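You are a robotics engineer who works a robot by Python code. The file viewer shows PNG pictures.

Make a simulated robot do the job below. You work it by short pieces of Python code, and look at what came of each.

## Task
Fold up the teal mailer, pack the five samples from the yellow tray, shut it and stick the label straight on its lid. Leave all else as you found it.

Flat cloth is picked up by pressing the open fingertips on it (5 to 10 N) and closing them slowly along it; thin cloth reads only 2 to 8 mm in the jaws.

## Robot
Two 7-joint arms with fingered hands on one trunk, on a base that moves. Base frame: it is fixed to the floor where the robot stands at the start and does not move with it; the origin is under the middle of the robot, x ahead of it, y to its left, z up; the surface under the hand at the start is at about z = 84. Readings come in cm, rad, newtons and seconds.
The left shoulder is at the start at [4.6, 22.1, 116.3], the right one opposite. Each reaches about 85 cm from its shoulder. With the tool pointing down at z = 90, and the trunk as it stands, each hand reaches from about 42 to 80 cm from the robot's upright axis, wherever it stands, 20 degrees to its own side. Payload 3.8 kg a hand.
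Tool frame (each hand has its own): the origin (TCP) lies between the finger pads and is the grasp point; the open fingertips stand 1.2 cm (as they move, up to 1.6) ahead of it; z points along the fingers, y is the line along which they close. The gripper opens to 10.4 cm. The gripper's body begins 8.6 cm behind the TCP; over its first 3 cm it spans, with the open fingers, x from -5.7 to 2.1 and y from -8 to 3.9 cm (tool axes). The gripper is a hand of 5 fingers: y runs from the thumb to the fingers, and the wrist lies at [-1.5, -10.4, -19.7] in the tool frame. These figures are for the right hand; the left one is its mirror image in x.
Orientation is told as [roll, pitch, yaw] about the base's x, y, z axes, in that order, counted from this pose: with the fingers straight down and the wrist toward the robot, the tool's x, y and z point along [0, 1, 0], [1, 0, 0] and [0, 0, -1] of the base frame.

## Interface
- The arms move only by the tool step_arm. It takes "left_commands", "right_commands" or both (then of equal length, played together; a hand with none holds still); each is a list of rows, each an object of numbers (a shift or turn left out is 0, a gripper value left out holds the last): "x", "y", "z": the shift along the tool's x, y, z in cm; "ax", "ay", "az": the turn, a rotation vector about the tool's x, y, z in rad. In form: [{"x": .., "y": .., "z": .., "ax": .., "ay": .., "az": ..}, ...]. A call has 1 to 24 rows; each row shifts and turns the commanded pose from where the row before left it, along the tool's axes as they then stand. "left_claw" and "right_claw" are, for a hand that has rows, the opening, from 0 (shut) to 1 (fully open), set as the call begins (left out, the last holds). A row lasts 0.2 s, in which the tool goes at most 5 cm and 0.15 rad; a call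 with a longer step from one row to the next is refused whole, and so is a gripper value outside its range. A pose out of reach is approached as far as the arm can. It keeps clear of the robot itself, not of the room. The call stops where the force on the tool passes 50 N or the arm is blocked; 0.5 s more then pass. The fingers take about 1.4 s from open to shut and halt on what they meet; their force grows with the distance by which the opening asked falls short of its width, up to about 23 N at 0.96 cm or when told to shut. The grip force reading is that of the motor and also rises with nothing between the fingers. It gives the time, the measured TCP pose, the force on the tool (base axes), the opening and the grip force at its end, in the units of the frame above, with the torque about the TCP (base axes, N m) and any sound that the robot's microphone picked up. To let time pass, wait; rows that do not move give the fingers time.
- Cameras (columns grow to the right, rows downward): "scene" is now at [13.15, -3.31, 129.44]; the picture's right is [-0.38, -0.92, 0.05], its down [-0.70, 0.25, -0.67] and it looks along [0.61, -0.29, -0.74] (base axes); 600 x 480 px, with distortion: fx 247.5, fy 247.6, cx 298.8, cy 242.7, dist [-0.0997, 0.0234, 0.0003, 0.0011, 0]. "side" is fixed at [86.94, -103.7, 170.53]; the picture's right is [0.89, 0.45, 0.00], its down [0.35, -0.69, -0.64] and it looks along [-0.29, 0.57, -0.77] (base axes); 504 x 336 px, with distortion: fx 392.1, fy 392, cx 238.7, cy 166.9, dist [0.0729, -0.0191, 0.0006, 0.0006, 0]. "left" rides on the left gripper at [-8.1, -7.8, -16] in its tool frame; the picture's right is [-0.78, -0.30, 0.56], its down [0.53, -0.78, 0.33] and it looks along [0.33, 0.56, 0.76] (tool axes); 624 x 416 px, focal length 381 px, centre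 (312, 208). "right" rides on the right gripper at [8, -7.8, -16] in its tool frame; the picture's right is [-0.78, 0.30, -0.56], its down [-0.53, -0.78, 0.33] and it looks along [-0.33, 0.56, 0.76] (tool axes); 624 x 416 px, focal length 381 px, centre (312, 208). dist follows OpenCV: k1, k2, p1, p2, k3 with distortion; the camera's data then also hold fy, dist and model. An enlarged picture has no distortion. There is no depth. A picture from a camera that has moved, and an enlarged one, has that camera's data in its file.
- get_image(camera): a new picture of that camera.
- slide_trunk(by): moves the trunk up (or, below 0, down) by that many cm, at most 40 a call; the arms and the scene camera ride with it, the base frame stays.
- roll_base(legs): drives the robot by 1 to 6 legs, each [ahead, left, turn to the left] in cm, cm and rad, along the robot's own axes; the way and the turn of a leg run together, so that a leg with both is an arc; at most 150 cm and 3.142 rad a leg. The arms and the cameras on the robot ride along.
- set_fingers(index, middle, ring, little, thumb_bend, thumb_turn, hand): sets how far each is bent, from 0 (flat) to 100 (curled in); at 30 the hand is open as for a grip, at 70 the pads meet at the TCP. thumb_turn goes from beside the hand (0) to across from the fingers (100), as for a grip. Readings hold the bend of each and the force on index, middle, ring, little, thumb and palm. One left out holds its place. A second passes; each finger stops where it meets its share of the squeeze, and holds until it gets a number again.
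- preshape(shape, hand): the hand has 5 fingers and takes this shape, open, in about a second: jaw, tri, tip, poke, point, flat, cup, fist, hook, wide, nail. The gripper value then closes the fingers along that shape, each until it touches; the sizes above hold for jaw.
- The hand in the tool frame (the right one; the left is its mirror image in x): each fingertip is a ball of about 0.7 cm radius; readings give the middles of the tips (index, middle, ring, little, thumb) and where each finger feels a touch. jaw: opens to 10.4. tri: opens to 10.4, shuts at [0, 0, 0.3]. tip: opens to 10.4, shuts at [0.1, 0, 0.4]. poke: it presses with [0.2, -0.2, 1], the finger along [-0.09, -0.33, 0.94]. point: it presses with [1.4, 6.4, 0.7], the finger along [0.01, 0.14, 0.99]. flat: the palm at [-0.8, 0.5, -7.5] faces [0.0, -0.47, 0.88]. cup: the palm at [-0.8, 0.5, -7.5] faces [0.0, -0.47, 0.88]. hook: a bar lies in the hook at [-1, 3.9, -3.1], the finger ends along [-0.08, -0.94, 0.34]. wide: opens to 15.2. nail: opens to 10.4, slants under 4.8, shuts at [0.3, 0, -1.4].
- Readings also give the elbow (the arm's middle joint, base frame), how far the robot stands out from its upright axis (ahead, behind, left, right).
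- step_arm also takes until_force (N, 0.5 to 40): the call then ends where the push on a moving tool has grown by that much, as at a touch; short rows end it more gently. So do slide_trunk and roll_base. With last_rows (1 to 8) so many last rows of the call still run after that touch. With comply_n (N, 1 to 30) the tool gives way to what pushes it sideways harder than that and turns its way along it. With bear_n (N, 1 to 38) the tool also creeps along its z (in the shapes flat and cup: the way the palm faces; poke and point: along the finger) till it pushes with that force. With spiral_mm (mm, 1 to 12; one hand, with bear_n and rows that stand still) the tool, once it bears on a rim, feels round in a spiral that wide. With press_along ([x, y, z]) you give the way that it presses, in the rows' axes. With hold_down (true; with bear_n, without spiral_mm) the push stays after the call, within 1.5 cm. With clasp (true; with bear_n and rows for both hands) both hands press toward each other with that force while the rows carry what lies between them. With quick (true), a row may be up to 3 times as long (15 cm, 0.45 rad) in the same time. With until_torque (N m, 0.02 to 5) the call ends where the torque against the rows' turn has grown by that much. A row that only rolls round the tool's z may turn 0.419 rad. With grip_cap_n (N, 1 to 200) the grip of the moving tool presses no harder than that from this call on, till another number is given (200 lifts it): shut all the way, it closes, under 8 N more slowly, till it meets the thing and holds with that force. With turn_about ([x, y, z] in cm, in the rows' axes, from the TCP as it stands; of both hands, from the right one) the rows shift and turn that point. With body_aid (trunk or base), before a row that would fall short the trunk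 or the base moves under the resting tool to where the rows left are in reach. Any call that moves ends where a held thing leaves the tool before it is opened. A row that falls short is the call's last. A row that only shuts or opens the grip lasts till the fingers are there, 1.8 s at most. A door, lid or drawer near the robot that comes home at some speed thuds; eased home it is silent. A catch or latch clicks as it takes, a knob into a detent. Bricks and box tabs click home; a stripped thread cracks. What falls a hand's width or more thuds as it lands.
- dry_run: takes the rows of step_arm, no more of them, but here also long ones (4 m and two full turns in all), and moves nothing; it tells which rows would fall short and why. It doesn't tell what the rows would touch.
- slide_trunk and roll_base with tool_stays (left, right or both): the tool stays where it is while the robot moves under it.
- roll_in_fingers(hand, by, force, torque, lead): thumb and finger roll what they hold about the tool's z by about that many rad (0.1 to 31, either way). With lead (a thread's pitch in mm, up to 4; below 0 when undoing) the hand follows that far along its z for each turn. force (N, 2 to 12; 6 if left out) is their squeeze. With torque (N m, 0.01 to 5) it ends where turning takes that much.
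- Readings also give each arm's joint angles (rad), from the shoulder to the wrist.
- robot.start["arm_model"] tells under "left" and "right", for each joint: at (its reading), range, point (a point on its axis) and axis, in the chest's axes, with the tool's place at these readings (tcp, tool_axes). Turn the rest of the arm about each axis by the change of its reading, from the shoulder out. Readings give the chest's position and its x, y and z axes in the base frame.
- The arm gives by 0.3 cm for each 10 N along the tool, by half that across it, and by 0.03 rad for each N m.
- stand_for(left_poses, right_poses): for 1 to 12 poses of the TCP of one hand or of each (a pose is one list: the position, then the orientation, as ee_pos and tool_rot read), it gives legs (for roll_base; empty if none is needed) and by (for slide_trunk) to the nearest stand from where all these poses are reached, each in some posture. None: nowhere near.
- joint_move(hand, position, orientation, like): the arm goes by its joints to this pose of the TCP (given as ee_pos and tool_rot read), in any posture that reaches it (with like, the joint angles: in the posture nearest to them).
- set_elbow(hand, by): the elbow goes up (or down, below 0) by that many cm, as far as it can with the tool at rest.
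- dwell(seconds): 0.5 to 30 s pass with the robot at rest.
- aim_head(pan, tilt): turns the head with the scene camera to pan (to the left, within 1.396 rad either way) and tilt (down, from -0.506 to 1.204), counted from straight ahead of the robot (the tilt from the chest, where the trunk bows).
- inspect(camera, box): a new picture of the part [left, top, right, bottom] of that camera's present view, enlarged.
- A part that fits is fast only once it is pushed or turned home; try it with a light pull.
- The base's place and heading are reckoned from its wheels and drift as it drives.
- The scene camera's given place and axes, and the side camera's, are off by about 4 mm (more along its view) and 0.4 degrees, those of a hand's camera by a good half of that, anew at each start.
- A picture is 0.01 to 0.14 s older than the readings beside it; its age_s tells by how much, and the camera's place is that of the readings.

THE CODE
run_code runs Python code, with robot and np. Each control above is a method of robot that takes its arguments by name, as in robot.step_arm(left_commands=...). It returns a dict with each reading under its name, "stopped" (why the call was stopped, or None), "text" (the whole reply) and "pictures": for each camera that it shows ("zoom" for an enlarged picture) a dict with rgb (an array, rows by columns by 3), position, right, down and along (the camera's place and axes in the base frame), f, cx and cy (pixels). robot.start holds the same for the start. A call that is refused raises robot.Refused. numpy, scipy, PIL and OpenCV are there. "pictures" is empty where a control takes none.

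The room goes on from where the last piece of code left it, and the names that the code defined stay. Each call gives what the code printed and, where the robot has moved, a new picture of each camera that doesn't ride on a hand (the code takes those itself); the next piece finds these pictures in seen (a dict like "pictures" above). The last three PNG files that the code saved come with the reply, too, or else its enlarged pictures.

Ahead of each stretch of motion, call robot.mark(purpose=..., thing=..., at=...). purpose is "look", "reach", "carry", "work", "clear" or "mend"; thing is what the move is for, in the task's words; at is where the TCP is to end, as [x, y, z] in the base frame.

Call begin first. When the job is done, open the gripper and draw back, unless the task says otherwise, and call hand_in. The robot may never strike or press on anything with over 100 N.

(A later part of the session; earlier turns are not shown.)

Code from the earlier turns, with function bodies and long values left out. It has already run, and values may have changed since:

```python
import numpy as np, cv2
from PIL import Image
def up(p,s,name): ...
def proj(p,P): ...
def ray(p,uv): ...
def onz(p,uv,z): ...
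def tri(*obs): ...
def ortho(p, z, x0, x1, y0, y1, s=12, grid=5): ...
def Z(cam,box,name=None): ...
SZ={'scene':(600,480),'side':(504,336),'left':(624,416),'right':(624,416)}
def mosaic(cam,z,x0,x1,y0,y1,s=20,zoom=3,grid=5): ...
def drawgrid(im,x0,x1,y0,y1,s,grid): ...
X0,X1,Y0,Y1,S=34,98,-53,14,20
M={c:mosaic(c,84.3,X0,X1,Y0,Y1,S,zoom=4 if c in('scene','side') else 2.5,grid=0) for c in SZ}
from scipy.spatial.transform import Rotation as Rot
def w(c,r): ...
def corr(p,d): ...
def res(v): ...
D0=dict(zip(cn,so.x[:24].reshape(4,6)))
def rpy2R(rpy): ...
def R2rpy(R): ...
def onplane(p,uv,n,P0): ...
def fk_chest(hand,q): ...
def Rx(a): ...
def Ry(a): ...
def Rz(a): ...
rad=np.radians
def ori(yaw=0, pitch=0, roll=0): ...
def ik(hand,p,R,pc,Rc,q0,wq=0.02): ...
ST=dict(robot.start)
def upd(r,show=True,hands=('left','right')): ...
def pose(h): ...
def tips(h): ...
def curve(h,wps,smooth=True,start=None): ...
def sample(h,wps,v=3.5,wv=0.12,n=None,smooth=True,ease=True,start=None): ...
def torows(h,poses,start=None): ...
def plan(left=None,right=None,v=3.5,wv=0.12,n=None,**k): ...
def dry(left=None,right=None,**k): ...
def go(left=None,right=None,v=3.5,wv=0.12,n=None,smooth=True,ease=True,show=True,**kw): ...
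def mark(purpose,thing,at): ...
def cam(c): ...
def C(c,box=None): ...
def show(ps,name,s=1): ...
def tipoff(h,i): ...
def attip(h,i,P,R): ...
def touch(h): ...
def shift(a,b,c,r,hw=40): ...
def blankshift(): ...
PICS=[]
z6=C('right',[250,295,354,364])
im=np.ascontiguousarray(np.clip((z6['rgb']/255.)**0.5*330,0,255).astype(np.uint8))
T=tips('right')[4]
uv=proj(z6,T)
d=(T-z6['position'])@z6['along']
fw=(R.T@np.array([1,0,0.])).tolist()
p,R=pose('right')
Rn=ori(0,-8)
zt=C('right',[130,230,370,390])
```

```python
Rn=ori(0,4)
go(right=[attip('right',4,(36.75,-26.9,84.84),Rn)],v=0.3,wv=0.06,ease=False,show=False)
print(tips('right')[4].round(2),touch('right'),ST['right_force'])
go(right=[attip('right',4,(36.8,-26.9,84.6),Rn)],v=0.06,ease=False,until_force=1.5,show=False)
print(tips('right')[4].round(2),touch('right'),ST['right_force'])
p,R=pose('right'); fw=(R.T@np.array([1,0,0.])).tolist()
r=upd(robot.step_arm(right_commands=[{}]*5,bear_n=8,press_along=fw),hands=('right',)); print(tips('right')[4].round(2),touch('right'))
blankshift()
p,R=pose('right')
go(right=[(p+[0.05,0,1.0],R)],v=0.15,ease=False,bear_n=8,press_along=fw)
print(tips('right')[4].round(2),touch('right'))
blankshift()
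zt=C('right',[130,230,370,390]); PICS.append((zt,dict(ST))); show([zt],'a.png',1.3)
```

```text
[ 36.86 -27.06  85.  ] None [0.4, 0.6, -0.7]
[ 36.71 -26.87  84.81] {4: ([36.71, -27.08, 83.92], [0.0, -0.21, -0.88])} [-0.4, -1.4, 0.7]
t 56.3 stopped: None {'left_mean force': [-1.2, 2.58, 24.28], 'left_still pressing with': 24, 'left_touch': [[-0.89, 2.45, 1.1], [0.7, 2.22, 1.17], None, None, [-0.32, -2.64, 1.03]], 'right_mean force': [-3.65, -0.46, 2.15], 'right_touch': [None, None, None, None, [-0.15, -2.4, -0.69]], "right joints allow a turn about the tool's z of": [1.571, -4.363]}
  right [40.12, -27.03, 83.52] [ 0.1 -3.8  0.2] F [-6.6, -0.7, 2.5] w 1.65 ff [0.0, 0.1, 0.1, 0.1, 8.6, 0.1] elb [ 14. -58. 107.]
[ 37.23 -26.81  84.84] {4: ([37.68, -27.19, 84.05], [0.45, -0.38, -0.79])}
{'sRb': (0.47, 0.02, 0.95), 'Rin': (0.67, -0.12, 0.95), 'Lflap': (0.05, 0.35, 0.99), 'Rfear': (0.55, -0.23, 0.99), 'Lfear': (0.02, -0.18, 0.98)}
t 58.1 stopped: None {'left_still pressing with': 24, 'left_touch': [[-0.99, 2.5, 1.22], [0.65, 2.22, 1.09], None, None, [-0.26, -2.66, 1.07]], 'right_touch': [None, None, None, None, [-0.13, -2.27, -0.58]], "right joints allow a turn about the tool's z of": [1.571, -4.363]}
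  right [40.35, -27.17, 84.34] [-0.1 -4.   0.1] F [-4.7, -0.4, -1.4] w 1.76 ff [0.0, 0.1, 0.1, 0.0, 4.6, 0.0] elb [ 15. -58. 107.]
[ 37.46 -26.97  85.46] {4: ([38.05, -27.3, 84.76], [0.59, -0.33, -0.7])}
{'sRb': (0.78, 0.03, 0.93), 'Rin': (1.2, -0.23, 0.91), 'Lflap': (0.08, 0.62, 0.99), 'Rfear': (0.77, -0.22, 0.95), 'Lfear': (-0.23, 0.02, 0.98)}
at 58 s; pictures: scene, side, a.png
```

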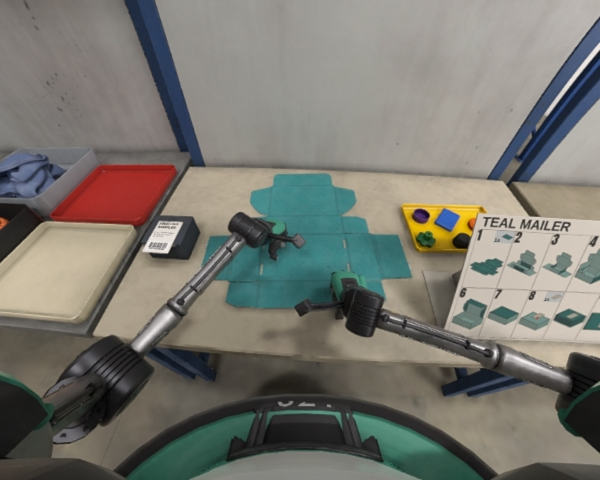

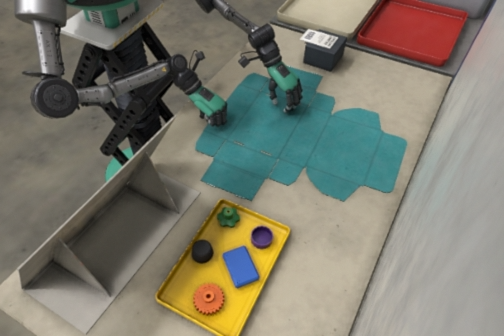

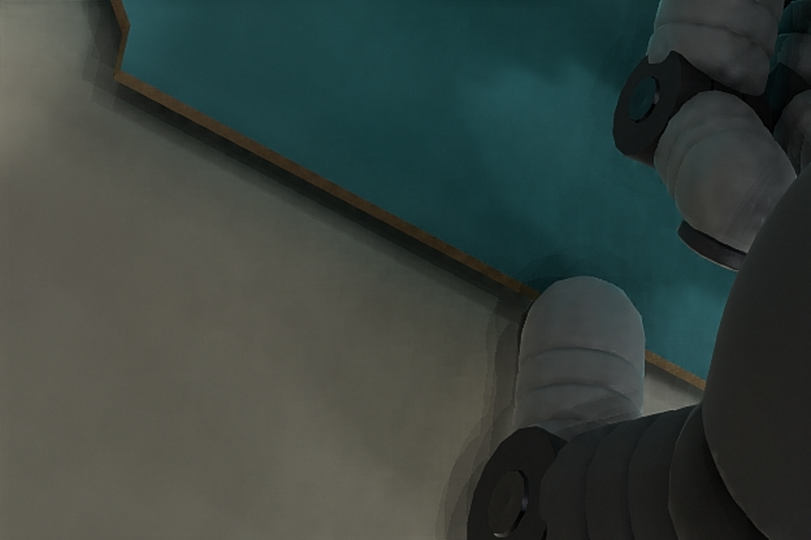

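```python
r=upd(robot.dwell(seconds=0.8)); print(tips('right')[4].round(2),touch('right')); blankshift()
```

```text
t 58.9 stopped: None {'left_mean force': [-0.64, 2.12, 24.19], 'left_still pressing with': 24, 'left_touch': [[-0.93, 2.43, 1.23], [0.73, 2.14, 1.12], None, None, [-0.3, -2.67, 1.06]], 'right_mean force': [-4.67, -0.56, -1.2], 'right_touch': [None, None, None, None, [-0.16, -2.34, -0.65]]}
  left [55.24, -11.46, 85.39] [ -0.2  -0.7 -14.8] F [-0.3, 1.9, 25.0] w 3.75 ff [4.7, 0.9, 0.0, 0.0, 18.6, 0.0] elb [ 18.  10. 103.]
  right [40.35, -27.18, 84.36] [-0.1 -4.   0.1] F [-4.5, -0.7, -0.9] w 1.76 ff [0.0, 0.0, 0.1, 0.0, 4.4, 0.0] elb [ 15. -58. 107.]
[ 37.46 -26.98  85.48] {4: ([37.97, -27.34, 84.85], [0.52, -0.36, -0.64])}
{'sRb': (0.82, 0.03, 0.94), 'Rin': (1.23, -0.25, 0.9), 'Lflap': (0.07, 0.63, 0.99), 'Rfear': (0.77, -0.2, 0.95), 'Lfear': (-0.23, 0.07, 0.98)}
at 59 s; pictures: scene, side, 388_zoom.png, 389_zoom.png, 390_zoom.png
```

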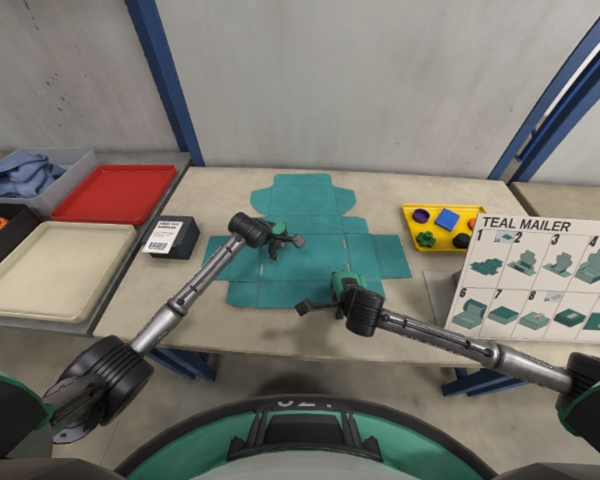

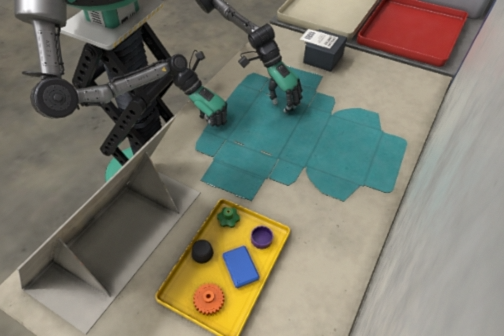

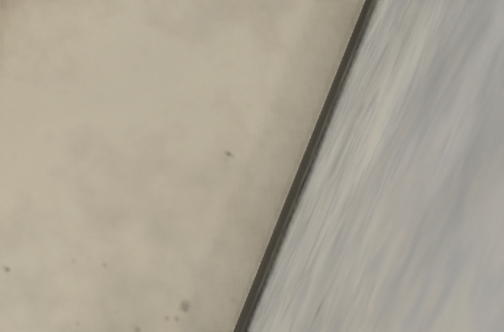

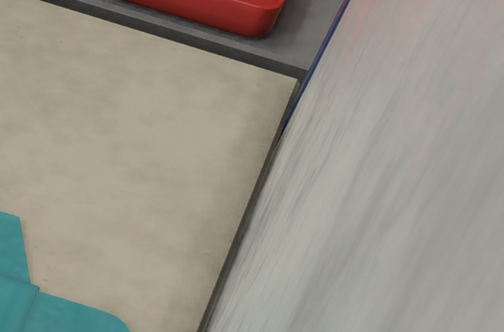

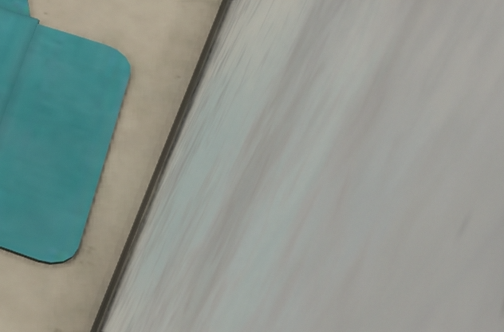

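```python
def blankshift():
    m=mosaic('side',84.3,X0,X1,Y0,Y1,S,zoom=4,grid=0)
    print({n:shift(M['side'],m,c,r_) for n,(c,r_) in dict(sRb=(911,790),Rin=(1255,1037),Lflap=(294,272),Rfear=(1060,1185),Lfear=(270,1170)).items()})
p,R=pose('right'); T=tips('right')[4]
cp=T+[0.65,0,-0.65]; off=R.T@(cp-p)
fw=(R.T@np.array([1,0,-0.17])); fw=(fw/np.linalg.norm(fw)).tolist()
def at(off,P,R): return (np.array(P,float)-R@np.array(off,float),R)
go(right=[at(off,cp+[0.04,0,0.5],ori(0,12)),at(off,cp+[0.15,0,1.2],ori(0,19))],v=0.15,wv=0.04,ease=False,bear_n=5,press_along=fw)
print(tips('right')[4].round(2),touch('right'))
blankshift()
zt=C('right',[130,230,370,390]); PICS.append((zt,dict(ST))); show([zt],'a.png',1.3)
```

```text
t 61.8 stopped: None {'left_still pressing with': 24, 'left_touch': [[-1.02, 2.49, 1.2], [0.81, 2.14, 1.12], None, None, [-0.32, -2.72, 1.01]], "right joints allow a turn about the tool's z of": [1.92, -1.571]}
  right [42.09, -26.96, 86.3] [  0.  -19.   -0.4] F [0.0, 0.7, 0.6] w 1.56 ff [0.0, 0.0, 0.1, 0.1, 0.0, 0.0] elb [ 13. -58. 107.]
  off target right [1.54 0.22 0.14]
[ 39.12 -26.77  86.85] None
{'sRb': (0.93, 0.03, 0.92), 'Rin': (1.25, -0.28, 0.84), 'Lflap': (0.07, 0.73, 0.99), 'Rfear': (1.1, -0.48, 0.99), 'Lfear': (-0.0, -0.43, 0.98)}
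at 62 s; pictures: scene, side, a.png
```

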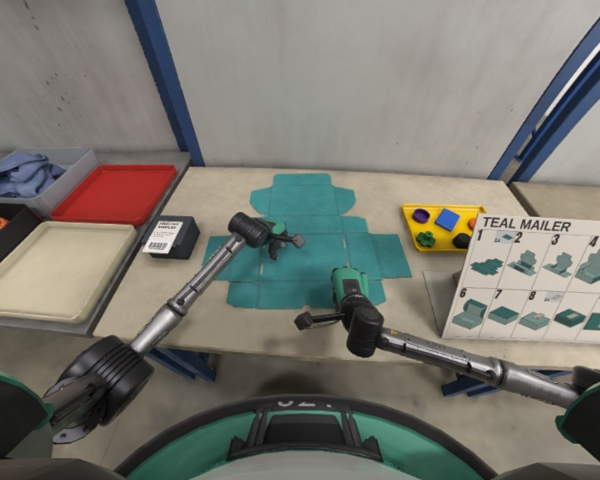

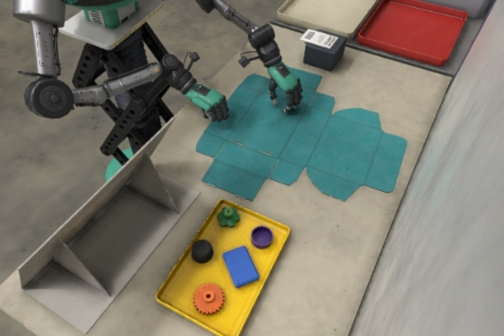

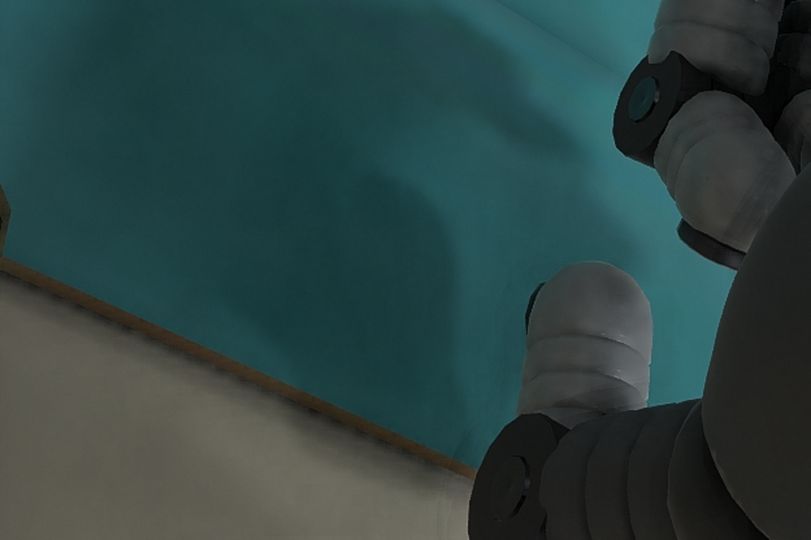

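```python
def mosaic(cam,z,x0,x1,y0,y1,s=20,zoom=3,grid=5,fix=True,fn=None):
    f=(lambda p:corr(p,D0[cam])) if fix else (lambda p:p)
    base=f(robot.get_image(camera=cam)['pictures'][cam])
    W,H=SZ[cam]
    xs=np.arange(x1,x0,-1/s); ys=np.arange(y1,y0,-1/s)
    X,Y=np.meshgrid(xs,ys,indexing='ij')
    P=np.stack([X,Y,np.full_like(X,z)],-1)
    if fn is not None: P=fn(P)
    uv=proj(base,P)
    front=((P-base['position'])@base['along'])>1
    out=np.zeros(X.shape+(3,),np.uint8)
    w,h=W/zoom,H/zoom
    for u0 in np.arange(0,W,w*0.8):
        for v0 in np.arange(0,H,h*0.8):
            m=front&(uv[...,0]>=u0)&(uv[...,0]<min(W,u0+w*0.8))&(uv[...,1]>=v0)&(uv[...,1]<min(H,v0+h*0.8))
            if not m.any(): continue
            a=min(max(0,u0-0.1*w),W-w); b=min(max(0,v0-0.1*h),H-h)
            p=f(Z(cam,[int(a),int(b),int(a+w),int(b+h)]))
            q=proj(p,P).astype(np.float32)
            im=cv2.remap(p['rgb'],q[...,0],q[...,1],cv2.INTER_CUBIC)
            out[m]=im[m]
    if grid: out=drawgrid(out,x0,x1,y0,y1,s,grid)
    return out
a=mosaic('side',84.15,22,68,-55,25,14,zoom=3); b=mosaic('scene',84.15,22,68,-55,25,14,zoom=3)
Image.fromarray(np.vstack([a,b])).save('a.png')
```

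```text
at 62 s; pictures: a.png
```

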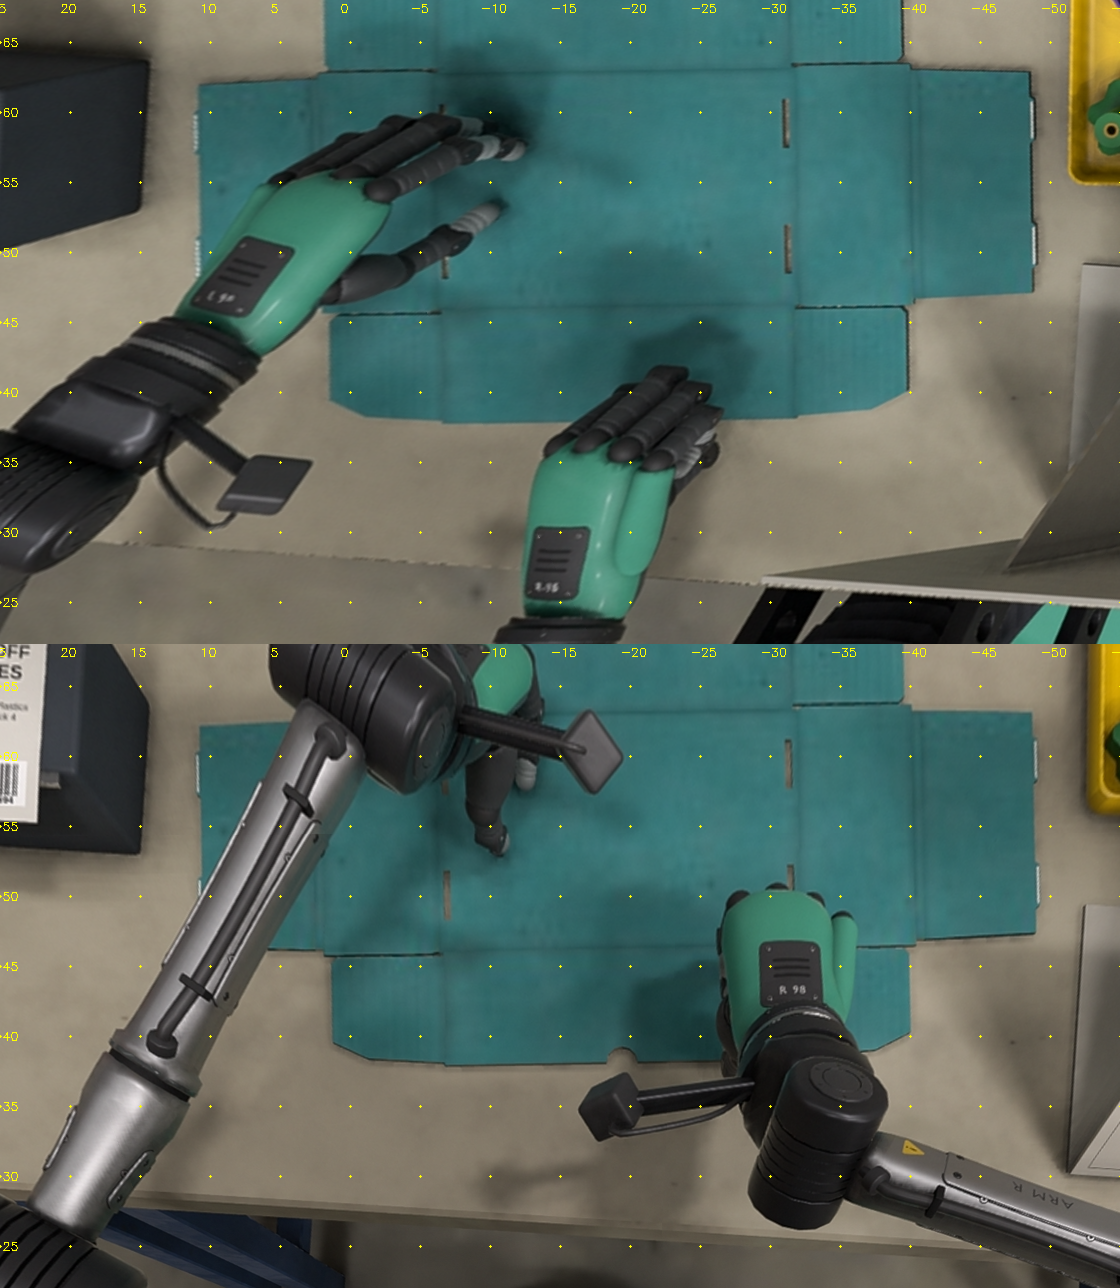

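```python
mark('work','slide the teal mailer over the table edge',[41.4,-9.5,85.5])
r=upd(robot.step_arm(left_commands=[{}]*2,bear_n=12,hold_down=True),hands=('left',))
r=upd(robot.roll_base(legs=[[-14.4,5.7,-0.081]])); print(r['robot x, y, heading'])
a=mosaic('side',84.3,18,88,-55,20,12,zoom=3); Image.fromarray(a).save('a.png')
```

```text
t 62.4 stopped: None {'left_mean force': [-0.35, 0.29, 19.11], 'left_still pressing with': 12, 'left_touch': [[-0.99, 2.64, 1.24], [0.72, 2.14, 1.19], None, None, [-0.37, -2.61, 1.09]], 'right_mean force': [-0.14, 0.16, -0.26], "left joints allow a turn about the tool's z of": [1.745, -1.571]}
  left [55.24, -11.43, 85.4] [ -0.2  -0.6 -14.9] F [-0.1, 1.0, 16.2] w 3.69 ff [4.5, 0.5, 0.0, 0.1, 10.9, 0.0] elb [ 18.  10. 103.]
t 65.1 stopped: stopped in leg 1: the held thing left the tool; the commanded pose is now the measured one {'left_touch': [None, None, None, None, [-0.51, -3.22, 1.21]], 'stopped in leg 1': 'the held thing left the tool; the commanded pose is now the measured one'}
  left [42.16, -9.69, 85.64] [ -0.3  -0.7 -19.4] F [-0.8, -0.2, 1.1] w 3.69 ff [0.1, 0.0, 0.0, 0.0, 0.6, 0.0] elb [  6.  15. 103.]
  right [27.71, -24.28, 86.12] [  0.2 -18.9  -5. ] F [-0.7, 0.5, -0.2] w 1.56 ff [0.1, 0.0, 0.1, 0.0, 0.0, 0.1] elb [ -4. -53. 107.]
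[-11.07, -12.28, -0.077]
at 65 s; pictures: scene, side, a.png
```

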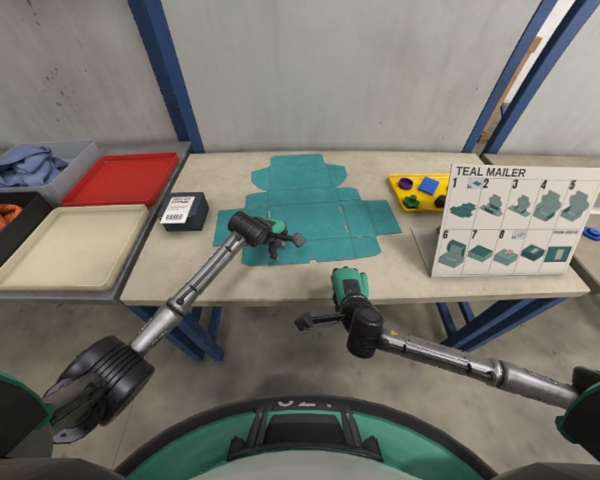

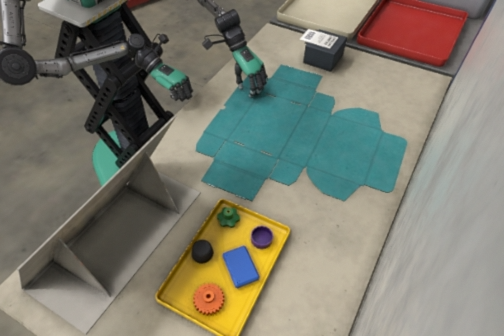

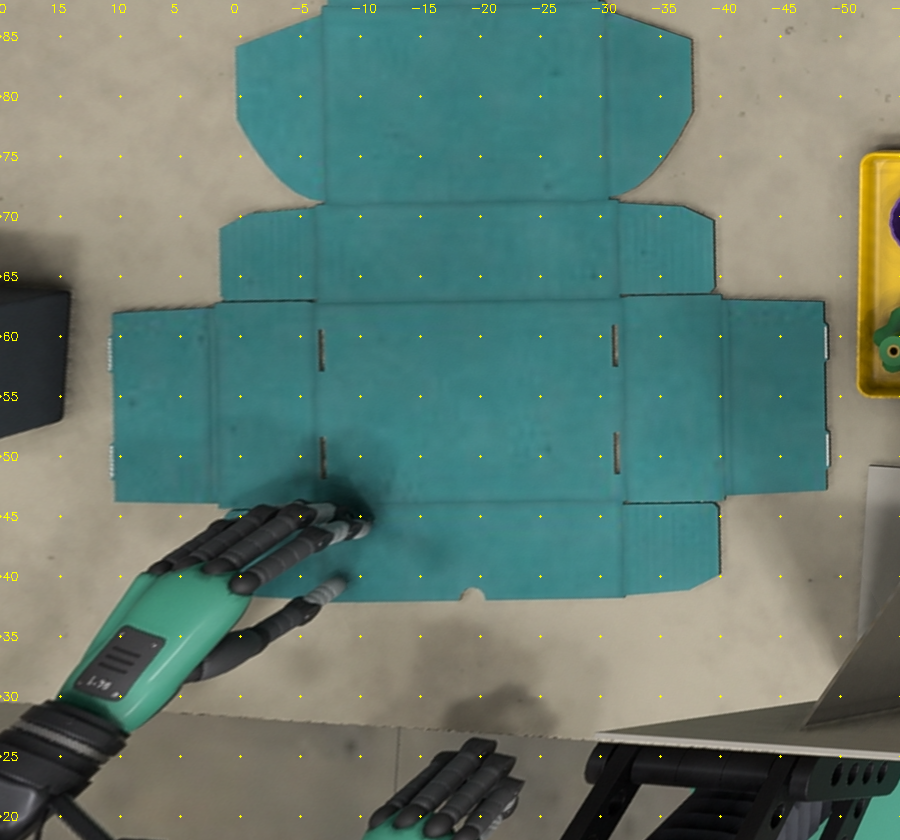

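```python
mark('mend','slide the teal mailer over the table edge',[56,-12,85.5])
r=upd(robot.slide_trunk(by=-7,tool_stays='both'),False); print(r['stopped'],r['chest position'],r['left_ee_pos'],r['right_ee_pos'])
Rh=ori(-15,-1.5)
dry(left=[((44,-10,87.5),Rh),((54,-11.7,87.5),Rh),((56,-12,85.9),Rh)])
```

```text
None [-11.68, -12.1, 122.09] [42.1, -9.67, 85.69] [27.72, -24.28, 86.24]
6 rows: every row is in reach
left fingertips at the last pose, as now bent (base frame): [[58.3, -13.2, 85.3], [58.7, -11.6, 85.3], [59.3, -10.0, 85.7], [59.9, -8.6, 86.9], [53.5, -11.3, 85.6]]
at 67 s; pictures: scene, side
```

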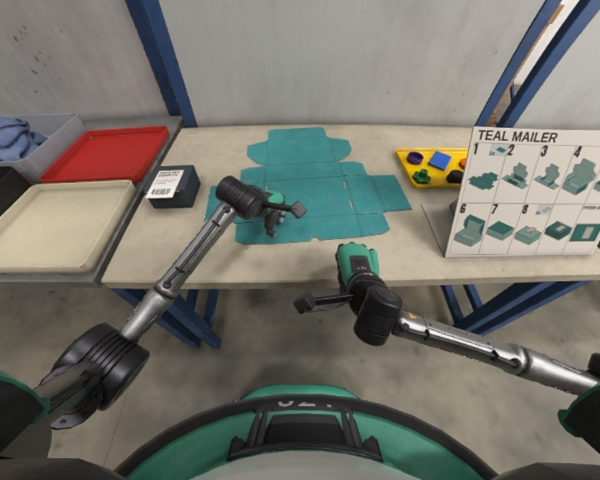

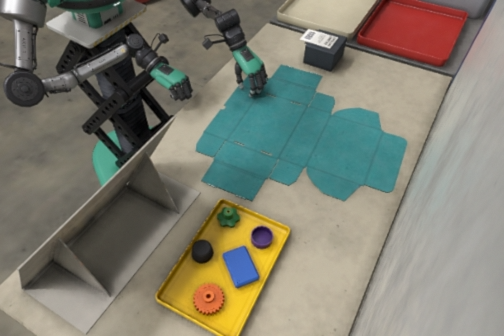

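```python
go(left=[((44,-10,87.5),Rh),((54,-11.7,87.5),Rh),((56,-12,85.7),Rh)],left_claw=0.5,show=False)
r=upd(robot.step_arm(left_commands=[{}]*4,bear_n=10),hands=('left',)); print(touch('left'))
p,R=pose('left'); P_start=(p.copy(),R.copy())
mark('work','slide the teal mailer over the table edge',[42.3,-10,85.5])
go(left=[(p+[-4,0.6,0],Rz(-0.024)@R)],v=1.0,bear_n=10)
a=mosaic('side',84.3,18,88,-55,20,10,zoom=3); Image.fromarray(a).save('a.png')
```

```text
t 69.5 stopped: None {'left_mean force': [0.09, 0.86, 5.89], 'left_touch': [[-1.0, 3.37, 1.1], [0.9, 3.23, 1.09], None, None, None], 'right_mean force': [0.15, -0.01, -0.07], "left joints allow a turn about the tool's z of": [0.698, -0.873]}
  left [56.23, -12.2, 85.43] [ -0.3   0.7 -15.2] F [0.4, 0.9, 7.9] w 5.2 ff [4.2, 4.4, 0.0, 0.0, 0.1, 0.1] elb [ 18.   8. 105.]
{0: ([59.2, -14.05, 84.3], [0.06, -0.44, -0.73]), 1: ([59.57, -12.18, 84.3], [-0.04, -0.21, -0.81])}
t 71.1 stopped: None {'left_touch': [None, [0.96, 3.21, 1.24], None, None, None], "left joints allow a turn about the tool's z of": [1.047, -1.222]}
  left [52.37, -11.56, 85.46] [ -0.1   0.5 -16.1] F [3.6, -0.4, 9.0] w 5.26 ff [0.1, 8.9, 0.0, 0.1, 0.0, 0.0] elb [ 16.  11. 102.]
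at 71 s; pictures: scene, side, a.png
```

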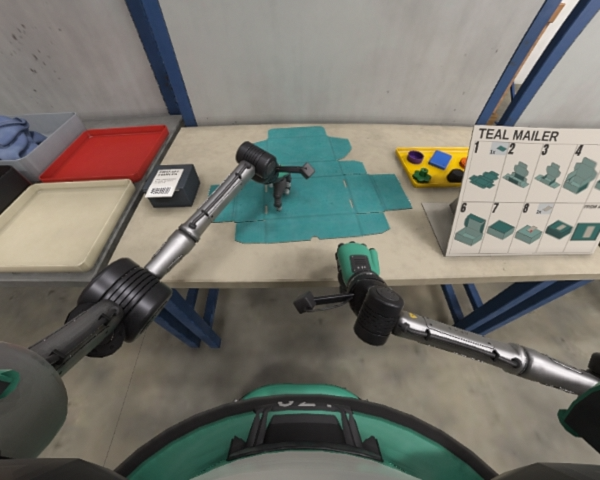

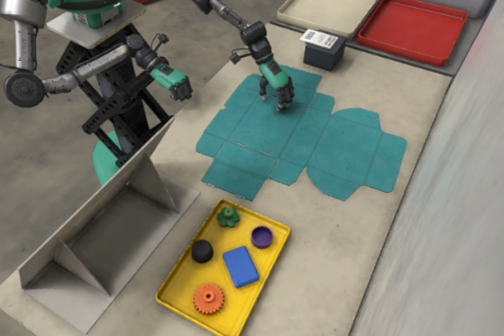

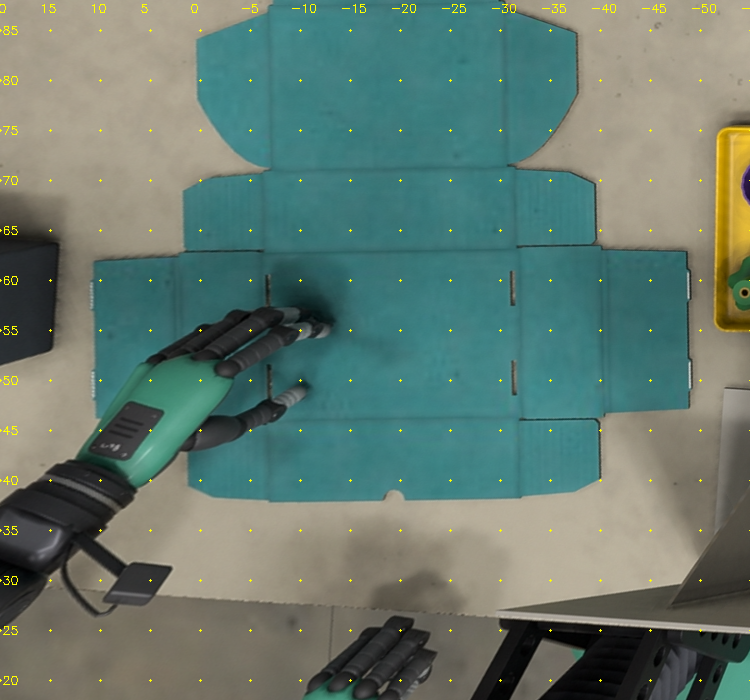

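```python
mark('mend','slide the teal mailer over the table edge',[50,-12,85])
p,R=pose('left')
go(left=[(p+[0,0,1.5],ori(-10,-4))],v=1.5,show=False)
r=upd(robot.set_fingers(index=10,middle=10,ring=10,little=10,thumb_bend=10,thumb_turn=0,hand='left'),False)
print(ST['left_fingertips'],ST['left_bend']); print(tips('left').round(2))
Lp=C('left'); uv=proj(corr(seen['side'],D0['side']),pose('left')[0]+[3,0,4]); pz=C('side',[uv[0]-50,uv[1]-36,uv[0]+50,uv[1]+30]);show([Lp,pz],'a.png',1.1)
```

```text
[[-0.92, 8.19, -0.99], [1.15, 8.24, -0.41], [2.97, 7.83, -0.88], [4.92, 6.77, -2.68], [-4.04, -7.29, -0.99]] [13.0, 17.0, 17.0, 13.0, 14.0, 74.0]
[[ 59.95 -13.91  86.69]
 [ 60.32 -11.87  86.11]
 [ 60.28 -10.01  86.62]
 [ 59.74  -7.94  88.5 ]
 [ 44.22 -14.25  88.02]]
at 73 s; pictures: scene, side, a.png
```

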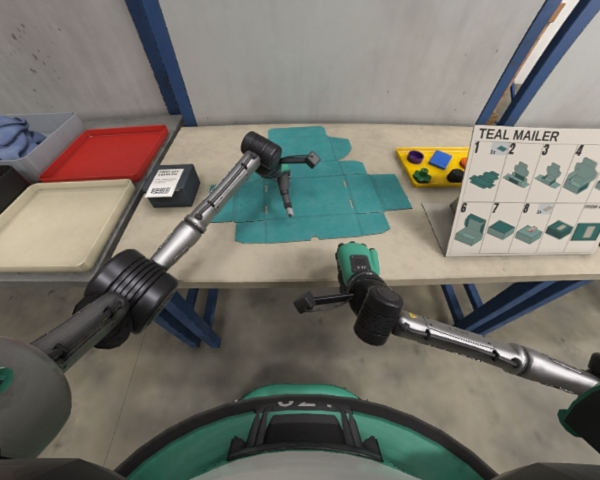

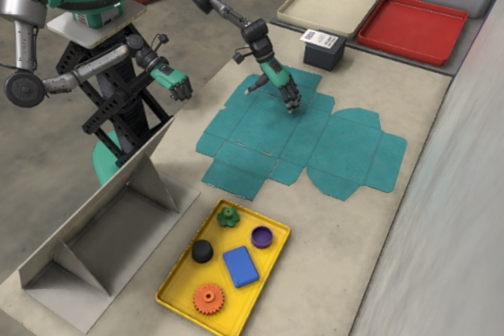

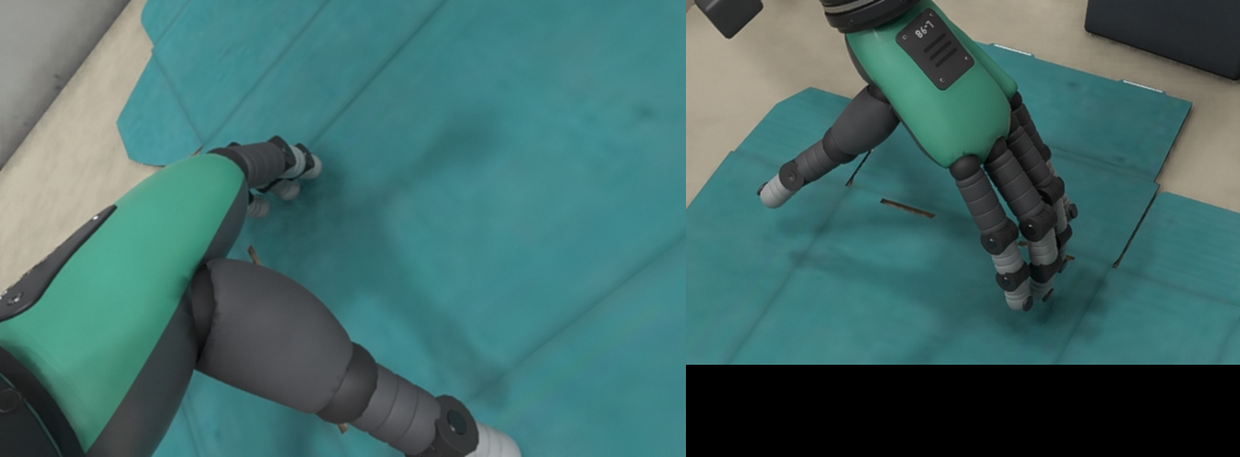

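```python
r=robot.get_image(camera='left'); print([k for k in r if k!='pictures'])
r=robot.dry_run(left_commands=[{}]); print(r['text'])
uv=proj(corr(seen['side'],D0['side']),[60,-12,88]); pz=C('side',[uv[0]-21,uv[1]-14,uv[0]+21,uv[1]+14]);show([pz],'a.png',1.5)
```

```text
['stopped', 'text', 'taken']
every row is in reach
left fingertips at the last pose, as now bent (base frame): [[60.0, -13.9, 86.6], [60.3, -11.9, 86.0], [60.3, -10.0, 86.6], [59.8, -7.9, 88.4], [44.3, -14.2, 88.0]]
at 73 s; pictures: scene, side, a.png
```

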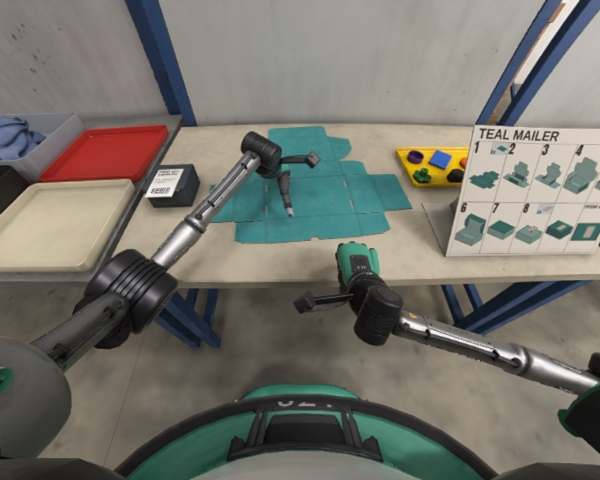

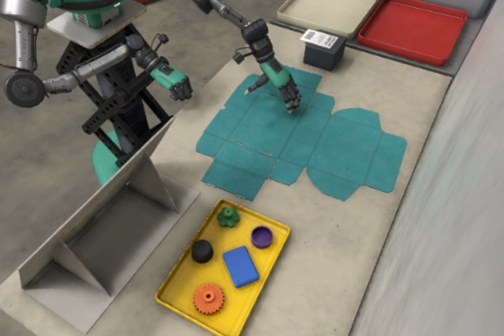

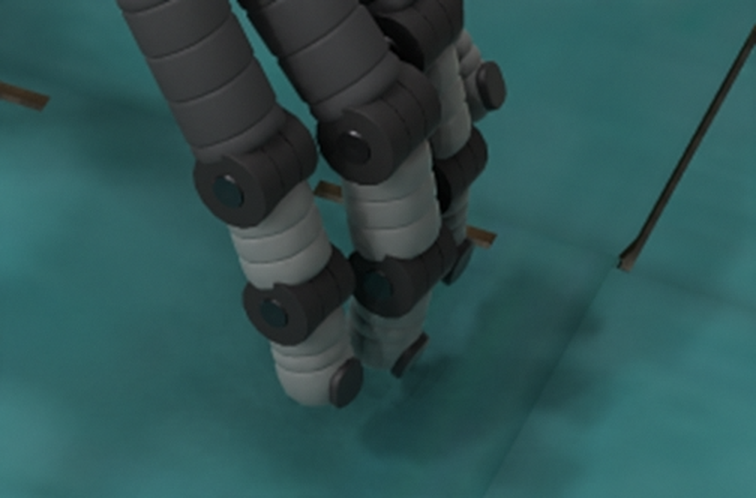

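```python
p,R=pose('left')
go(left=[(p+[-1.5,0,-0.8],ori(-10,0))],n=5,show=False)
print(ST['left_fingertips'],ST['left_bend']); print(tips('left').round(2))
```

```text
[[-0.88, 8.54, -1.21], [1.04, 9.34, -0.68], [3.03, 8.63, -1.34], [5.0, 7.21, -3.17], [-8.42, -6.5, -4.19]] [9.0, 9.0, 10.0, 7.0, 14.0, 39.0]
[[ 58.79 -13.79  86.56]
 [ 59.92 -12.04  86.04]
 [ 59.57  -9.96  86.7 ]
 [ 58.53  -7.78  88.54]
 [ 42.66 -18.56  89.56]]
at 75 s; pictures: scene, side
```

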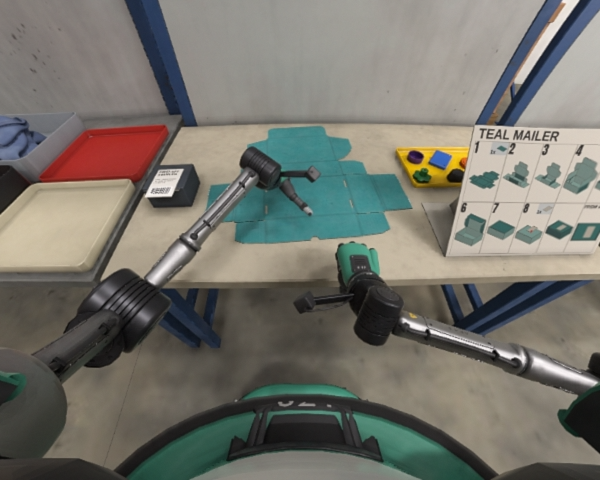

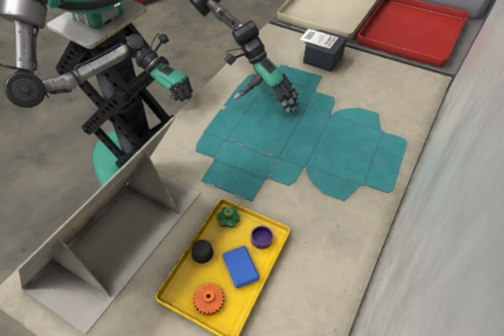

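```python
Rh=ori(-10,10,6)
go(left=[attip('left',1,(59.5,-13,85.3),Rh)],v=1.5,wv=0.06,show=False)
R=pose('left')[1]; dn=(R.T@np.array([0,0,-1.])).tolist()
r=upd(robot.step_arm(left_commands=[{}]*4,bear_n=10,press_along=dn),hands=('left',)); print(touch('left'),ST['left_fingertips'],ST['left_bend'])
p,R=pose('left'); T=tips('left')[1]
mark('work','slide the teal mailer over the table edge',p+[-14,2,0])
go(left=[attip('left',1,T+[-4,0.6,0],Rz(-0.024)@R)],v=1.0,bear_n=10,press_along=dn)
a=mosaic('side',84.3,18,88,-55,20,10,zoom=3); Image.fromarray(a).save('a.png')
```

```text
t 77.6 stopped: None {'left_mean force': [-0.69, 0.21, 2.35], 'left_touch': [None, [0.88, 9.43, -0.46], None, None, None], 'right_mean force': [0.2, 0.04, 0.1], "left joints allow a turn about the tool's z of": [1.745, -1.396]}
  left [50.41, -12.43, 82.03] [  5.8 -10.9 -10.7] F [1.8, -0.1, 4.7] w 16.18 ff [0.1, 4.8, 0.0, 0.0, 0.0, 0.0] elb [12. 12. 99.]
{1: ([59.56, -13.31, 84.35], [0.06, -0.1, -0.57])} [[-1.08, 8.82, -1.58], [1.02, 9.46, -1.02], [3.03, 8.63, -1.34], [5.01, 7.04, -2.91], [-10.76, -4.1, -8.73]] [6.0, 8.0, 10.0, 8.0, 15.0, 0.0]
t 79.2 stopped: None {'left_touch': [None, [0.85, 9.38, -0.46], None, None, None], "left joints allow a turn about the tool's z of": [2.094, -1.571]}
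  left [46.67, -11.76, 81.8] [  6.1 -11.7 -12.1] F [2.9, -1.2, 8.5] w 16.3 ff [0.0, 8.1, 0.0, 0.0, 0.0, 0.0] elb [ 9. 14. 97.]
  off target left [ 0.24 -0.15 -0.23]
at 79 s; pictures: scene, side, a.png
```

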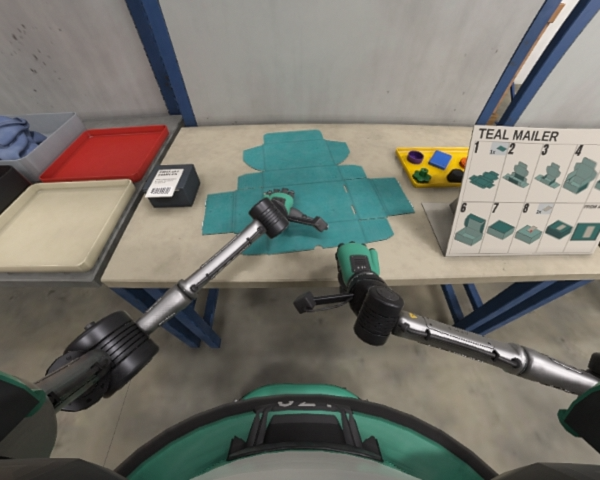

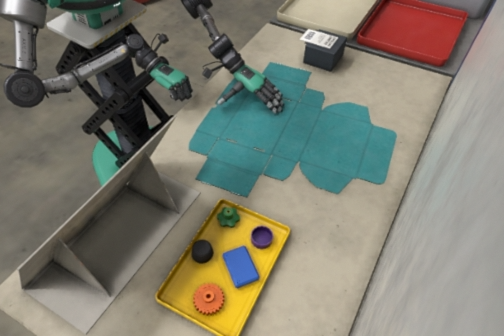

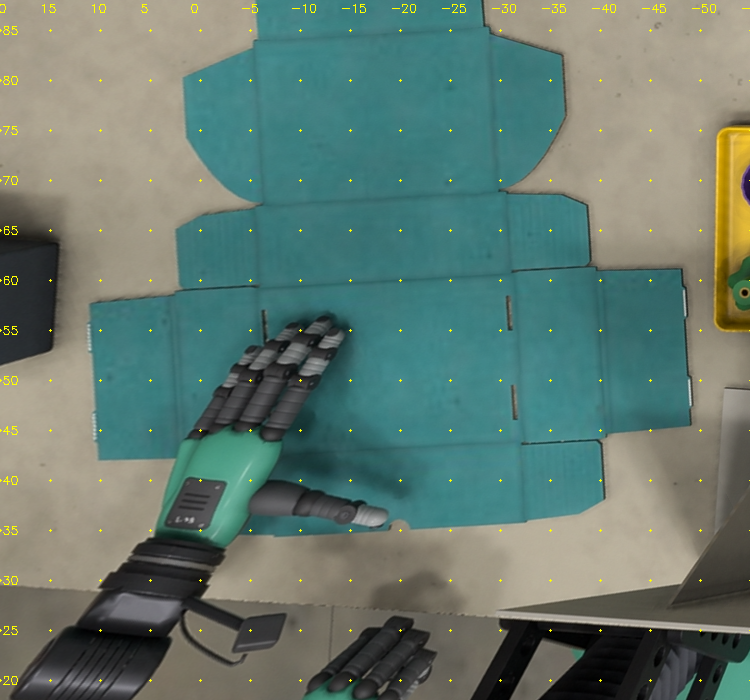

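```python
MCP=np.array([[1.3,2.9,-7.9],[-0.8,3.2,-7.5],[-2.8,2.9,-7.8],[-4.6,1.7,-8.8]]); THB=np.array([1.3,-2.9,-9.7])
def chain(base,tip,L,out):
    # planar chain bent evenly; 'out' = side to which the joints bulge
    d=tip-base; D=np.linalg.norm(d); e=d/D; n=out-(out@e)*e; n/=np.linalg.norm(n)
    best=None
    for ph in np.linspace(0,1.75,70):
        a=np.arange(3)*ph; pts=np.cumsum(np.c_[L*np.cos(a),-L*np.sin(a)],0); err=abs(np.linalg.norm(pts[-1])-D)
        if best is None or err<best[0]: best=(err,pts)
    pts=best[1]; t=-np.arctan2(pts[-1,1],pts[-1,0]); c,s=np.cos(t),np.sin(t); pts=pts@np.array([[c,s],[-s,c]])*D/np.linalg.norm(pts[-1])
    return [base]+[base+q[0]*e+q[1]*n for q in pts]
def handcaps(h,ft=None):
    m=np.array([-1,1,1.]) if h=='left' else np.ones(3)
    ft=np.array(ft if ft is not None else ST[h+'_fingertips'],float)*m; cs=[]
    for i in range(4):
        d=ft[i]-MCP[i]; J=chain(MCP[i],ft[i],np.array([4.5,2.5,1.7]),np.array([0,d[2],-d[1]]))
        cs+=[(f'f{i}a',J[0],J[1],1.0),(f'f{i}b',J[1],J[2],0.9),(f'f{i}c',J[2],J[3],0.72),(f'palm{i}',np.array([MCP[i][0]*0.65-0.5,-4.3,-11.7]),MCP[i]+[0,-0.8,-0.4],1.5)]
    d=ft[4]-THB; J=chain(THB,ft[4],np.array([4.4,3.3,2.5]),np.array([0.0,-d[2],d[1]])+[0,-1e-3,0])
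    cs+=[('tha',J[0]*0.7+J[1]*0.3,J[0]*0.3+J[1]*0.7,1.7),('thb',J[1],J[2],1.1),('thc',J[2],J[3],0.82)]
    W=np.array([-1.5,-10.4,-19.7]); ax=np.array([0,0.602,0.798])
    cs+=[('flange',W,W+5.8*ax,3.7),('wrist',W,W+1e-3,5.5),('cam',np.array([8.6,-8.8,-17.3]),np.array([8.6,-8.8,-17.31]),2.8),('stalk',W+3*ax,np.array([8.6,-8.8,-17.3]),1.2)]
    return [(n,a*m,b*m,r) for n,a,b,r in cs]
def worldcaps(h,p,R,ft=None,elbow=None,caps=None):
    cs=[(n,p+R@a,p+R@b,r) for n,a,b,r in (caps or handcaps(h,ft))]
    if elbow is not None:
        W=[c for c in cs if c[0]=='wrist'][0][1]; e=np.array(elbow,float); cs+=[('forearm',e,W,3.6),('elbow',e,e+1e-3,6.5)]
    return cs
# ---- the mailer: frame u ahead, v left, w up; origin on the base's top face
BOX=dict(c=np.array([51.4,-18.8,84.35]),yaw=0.058,tilt=0,front=0,back=0,lid=0,tuck=0,efL=0,efR=0,ebL=0,ebR=0,sL=0,sR=0,pL=0,pR=0,iL=0,iR=0,fL=0,fR=0)
HU,HV,HW=8.4,12.75,8.2
def hinge(p,a,ang):
    T=np.eye(4);Rm=Rot.from_rotvec(np.array(a,float)*rad(ang)).as_matrix();T[:3,:3]=Rm;T[:3,3]=np.array(p)-Rm@np.array(p,float);return T
def boxT(B):
    T0=np.eye(4);T0[:3,:3]=Rz(B['yaw']);T0[:3,3]=B['c']; T0=T0@hinge([B.get('ue',-3.2),0,-0.2],[0,-1,0],B['tilt'])
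    T={'base':T0}
    T['front']=T0@hinge([-HU,0,0],[0,1,0],B['front']); T['back']=T0@hinge([HU,0,0],[0,-1,0],B['back'])
    T['lid']=T['back']@hinge([16.6,0,0],[0,-1,0],B['lid']); T['tuck']=T['lid']@hinge([33.05,0,0],[0,-1,0],B['tuck'])
    for s,k in((1,'L'),(-1,'R')):
        T['ef'+k]=T['front']@hinge([0,s*12.62,0],[s,0,0],B['ef'+k]); T['eb'+k]=T['back']@hinge([0,s*12.62,0],[s,0,0],B['eb'+k])
        T['s'+k]=T0@hinge([0,s*HV,0],[s,0,0],B['s'+k]); T['p'+k]=T['s'+k]@hinge([0,s*21.07,0],[s,0,0],B['p'+k]); T['i'+k]=T['p'+k]@hinge([0,s*21.65,0],[s,0,0],B['i'+k])
        T['f'+k]=T['lid']@hinge([0,s*11.7,0],[s,0,0],B['f'+k])
    return T
POLY={'base':[(-HU,-HV),(HU,-HV),(HU,HV),(-HU,HV)],'front':[(-HU,-12.62),(-HU,12.62),(-16.55,12.62),(-16.55,-12.62)],'back':[(HU,-12.62),(16.6,-12.62),(16.6,12.62),(HU,12.62)],
'lid':[(16.6,-11.8),(33.05,-11.8),(33.05,11.8),(16.6,11.8)],'tuck':[(33.05,-11.3),(38.7,-11.3),(40.1,-10.7),(40.7,-9.3),(40.7,9.3),(40.1,10.7),(38.7,11.3),(33.05,11.3)]}
for s,k in((1,'L'),(-1,'R')):
    POLY['ef'+k]=[(-8.7,s*12.62),(-8.7,s*20.55),(-14.75,s*20.55),(-16.0,s*18.05),(-16.35,s*12.62)]
    POLY['eb'+k]=[(8.7,s*12.62),(8.7,s*20.55),(14.75,s*20.55),(16.0,s*18.05),(16.35,s*12.62)]
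    POLY['s'+k]=[(-8.55,s*HV),(8.55,s*HV),(8.55,s*21.07),(-8.55,s*21.07)]; POLY['p'+k]=[(-8.15,s*21.07),(8.15,s*21.07),(8.15,s*21.65),(-8.15,s*21.65)]
    POLY['i'+k]=[(-8.15,s*21.65),(8.15,s*21.65),(7.82,s*29.6),(-7.82,s*29.6)]
    POLY['f'+k]=[(16.85,s*11.7),(17.1,s*12.9),(18.2,s*14.7),(20.3,s*16.6),(23.75,s*18.93),(29.85,s*18.93),(32.4,s*11.7)]
def polypts(P,step=0.5):
    P=np.array(P,float); lo,hi=P.min(0),P.max(0); g=np.array([(a,b) for a in np.arange(lo[0],hi[0],step) for b in np.arange(lo[1],hi[1],step)])
    ins=[cv2.pointPolygonTest(P.astype(np.float32),(float(a),float(b)),False)>0 for a,b in g]
    e=[P[i]+(P[(i+1)%len(P)]-P[i])*t for i in range(len(P)) for t in np.linspace(0,1,int(np.linalg.norm(P[(i+1)%len(P)]-P[i])/0.3)+2)]
    q=np.vstack([g[ins],e]); return np.c_[q,np.full(len(q),-0.1)]
PP={k:polypts(v) for k,v in POLY.items()}
def bpt(panel,u,v,w=0,B=None):
    T=boxT(B or BOX)[panel]; return T[:3,:3]@np.array([u,v,w],float)+T[:3,3]
def bw(u,v,w=0): return BOX['c']+Rz(BOX['yaw'])@np.array([u,v,w],float)
def wb(P): return (np.array(P,float)-BOX['c'])@Rz(BOX['yaw'])
def bori(yaw=0,pitch=0,roll=0): return Rz(BOX['yaw'])@ori(yaw,pitch,roll)
def gridpts(o,a,b,st=1.0):
    o,a,b=map(lambda x:np.array(x,float),(o,a,b)); return np.array([o+a*s+b*t for s in np.linspace(0,1,int(np.linalg.norm(a)/st)+2) for t in np.linspace(0,1,int(np.linalg.norm(b)/st)+2)])
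OBS={'card':np.vstack([gridpts((30.3,-51.8,84.2),(14.9,1.0,26.3),(-3,-42.3,0)),gridpts((31,-60.5,84.2),(9,0,15),(17,0,0))]),
     'disp':np.vstack([gridpts((53,14.8,84.2),(10.7,-0.6,0),(0,0,7.4)),gridpts((53,14.8,84.2),(0.7,12.3,0),(0,0,7.4)),gridpts((49.8,14.8,91.6),(14,-0.8,0),(0.7,12.3,0))]),
     'tray':np.vstack([gridpts((55,-52,86),(20.5,0,0),(0,-30,0))])}
def segd(P,a,b):
    d=b-a; t=np.clip((P-a)@d/max(d@d,1e-9),0,1); return np.linalg.norm(P-a-t[:,None]*d,axis=1)
def clear(cs,B=None,other=None,skip=(),top=4,thr=2.5):
    T=boxT(B or BOX); out=[]
    G={k:PP[k]@T[k][:3,:3].T+T[k][:3,3] for k in PP}; G.update(OBS)
    for n,a,b,r in cs:
        for k,P in G.items():
            if k in skip or (n,k) in skip: continue
            d=segd(P,a,b).min()-r-0.1
            if d<thr: out.append((round(d,1),n,k))
        for e in(a,b):
            if e[0]+r>28.1+0.066*e[1] and 'table' not in skip and e[2]-r-84.1<thr: out.append((round(e[2]-r-84.1,1),n,'table'))
        for n2,a2,b2,r2 in (other or []):
            d=segd(a2+np.linspace(0,1,12)[:,None]*(b2-a2),a,b).min()-r-r2
            if d<thr+1.5: out.append((round(d,1),n,'other:'+n2))
    seen_=set();o=[]
    for d,n,k in sorted(out):
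        if k not in seen_: seen_.add(k); o.append((float(d),n,k))
    return o[:top]
def nowcaps(h): return worldcaps(h,*pose(h),elbow=ST[h+'_elbow'])
def overlay(p,B=None,caps=(),s=1,panels=None):
    im=np.ascontiguousarray(cv2.resize(p['rgb'],None,fx=s,fy=s,interpolation=cv2.INTER_CUBIC)); T=boxT(B or BOX)
    for k,P in POLY.items():
        if panels is not None and k not in panels: continue
        P=np.array(P,float); P=np.vstack([P[i]+(P[(i+1)%len(P)]-P[i])*t for i in range(len(P)) for t in np.linspace(0,1,6)])
        W=np.c_[P,np.zeros(len(P))]@T[k][:3,:3].T+T[k][:3,3]
        if ((W-p['position'])@p['along']).min()<2: continue
        cv2.polylines(im,[np.round(((proj(p,W)+0.5)*s-0.5)*8).astype(np.int32)],True,(255,255,0),1,cv2.LINE_AA,3)
    for n,a,b,r in caps:
        for e in(a,b):
            d=(e-p['position'])@p['along']
            if d>3: cv2.circle(im,tuple(int(x) for x in proj(p,e)*s),int(r*p['f']/d*s),(255,80,80),1,cv2.LINE_AA)
    return im
ps=C('side',[130,20,400,200]); pc_=C('scene',[170,110,440,330])
show([overlay(ps,caps=nowcaps('left')+nowcaps('right'),s=1.6),overlay(pc_,caps=nowcaps('left')+nowcaps('right'),s=1.1)],'a.png')
print(clear(nowcaps('left'),other=nowcaps('right')))
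```

```text
[(-0.4, 'f1c', 'base'), (-0.1, 'f1c', 'table'), (2.3, 'cam', 'other:f0a'), (2.5, 'cam', 'other:palm0')]
at 79 s; pictures: a.png
```

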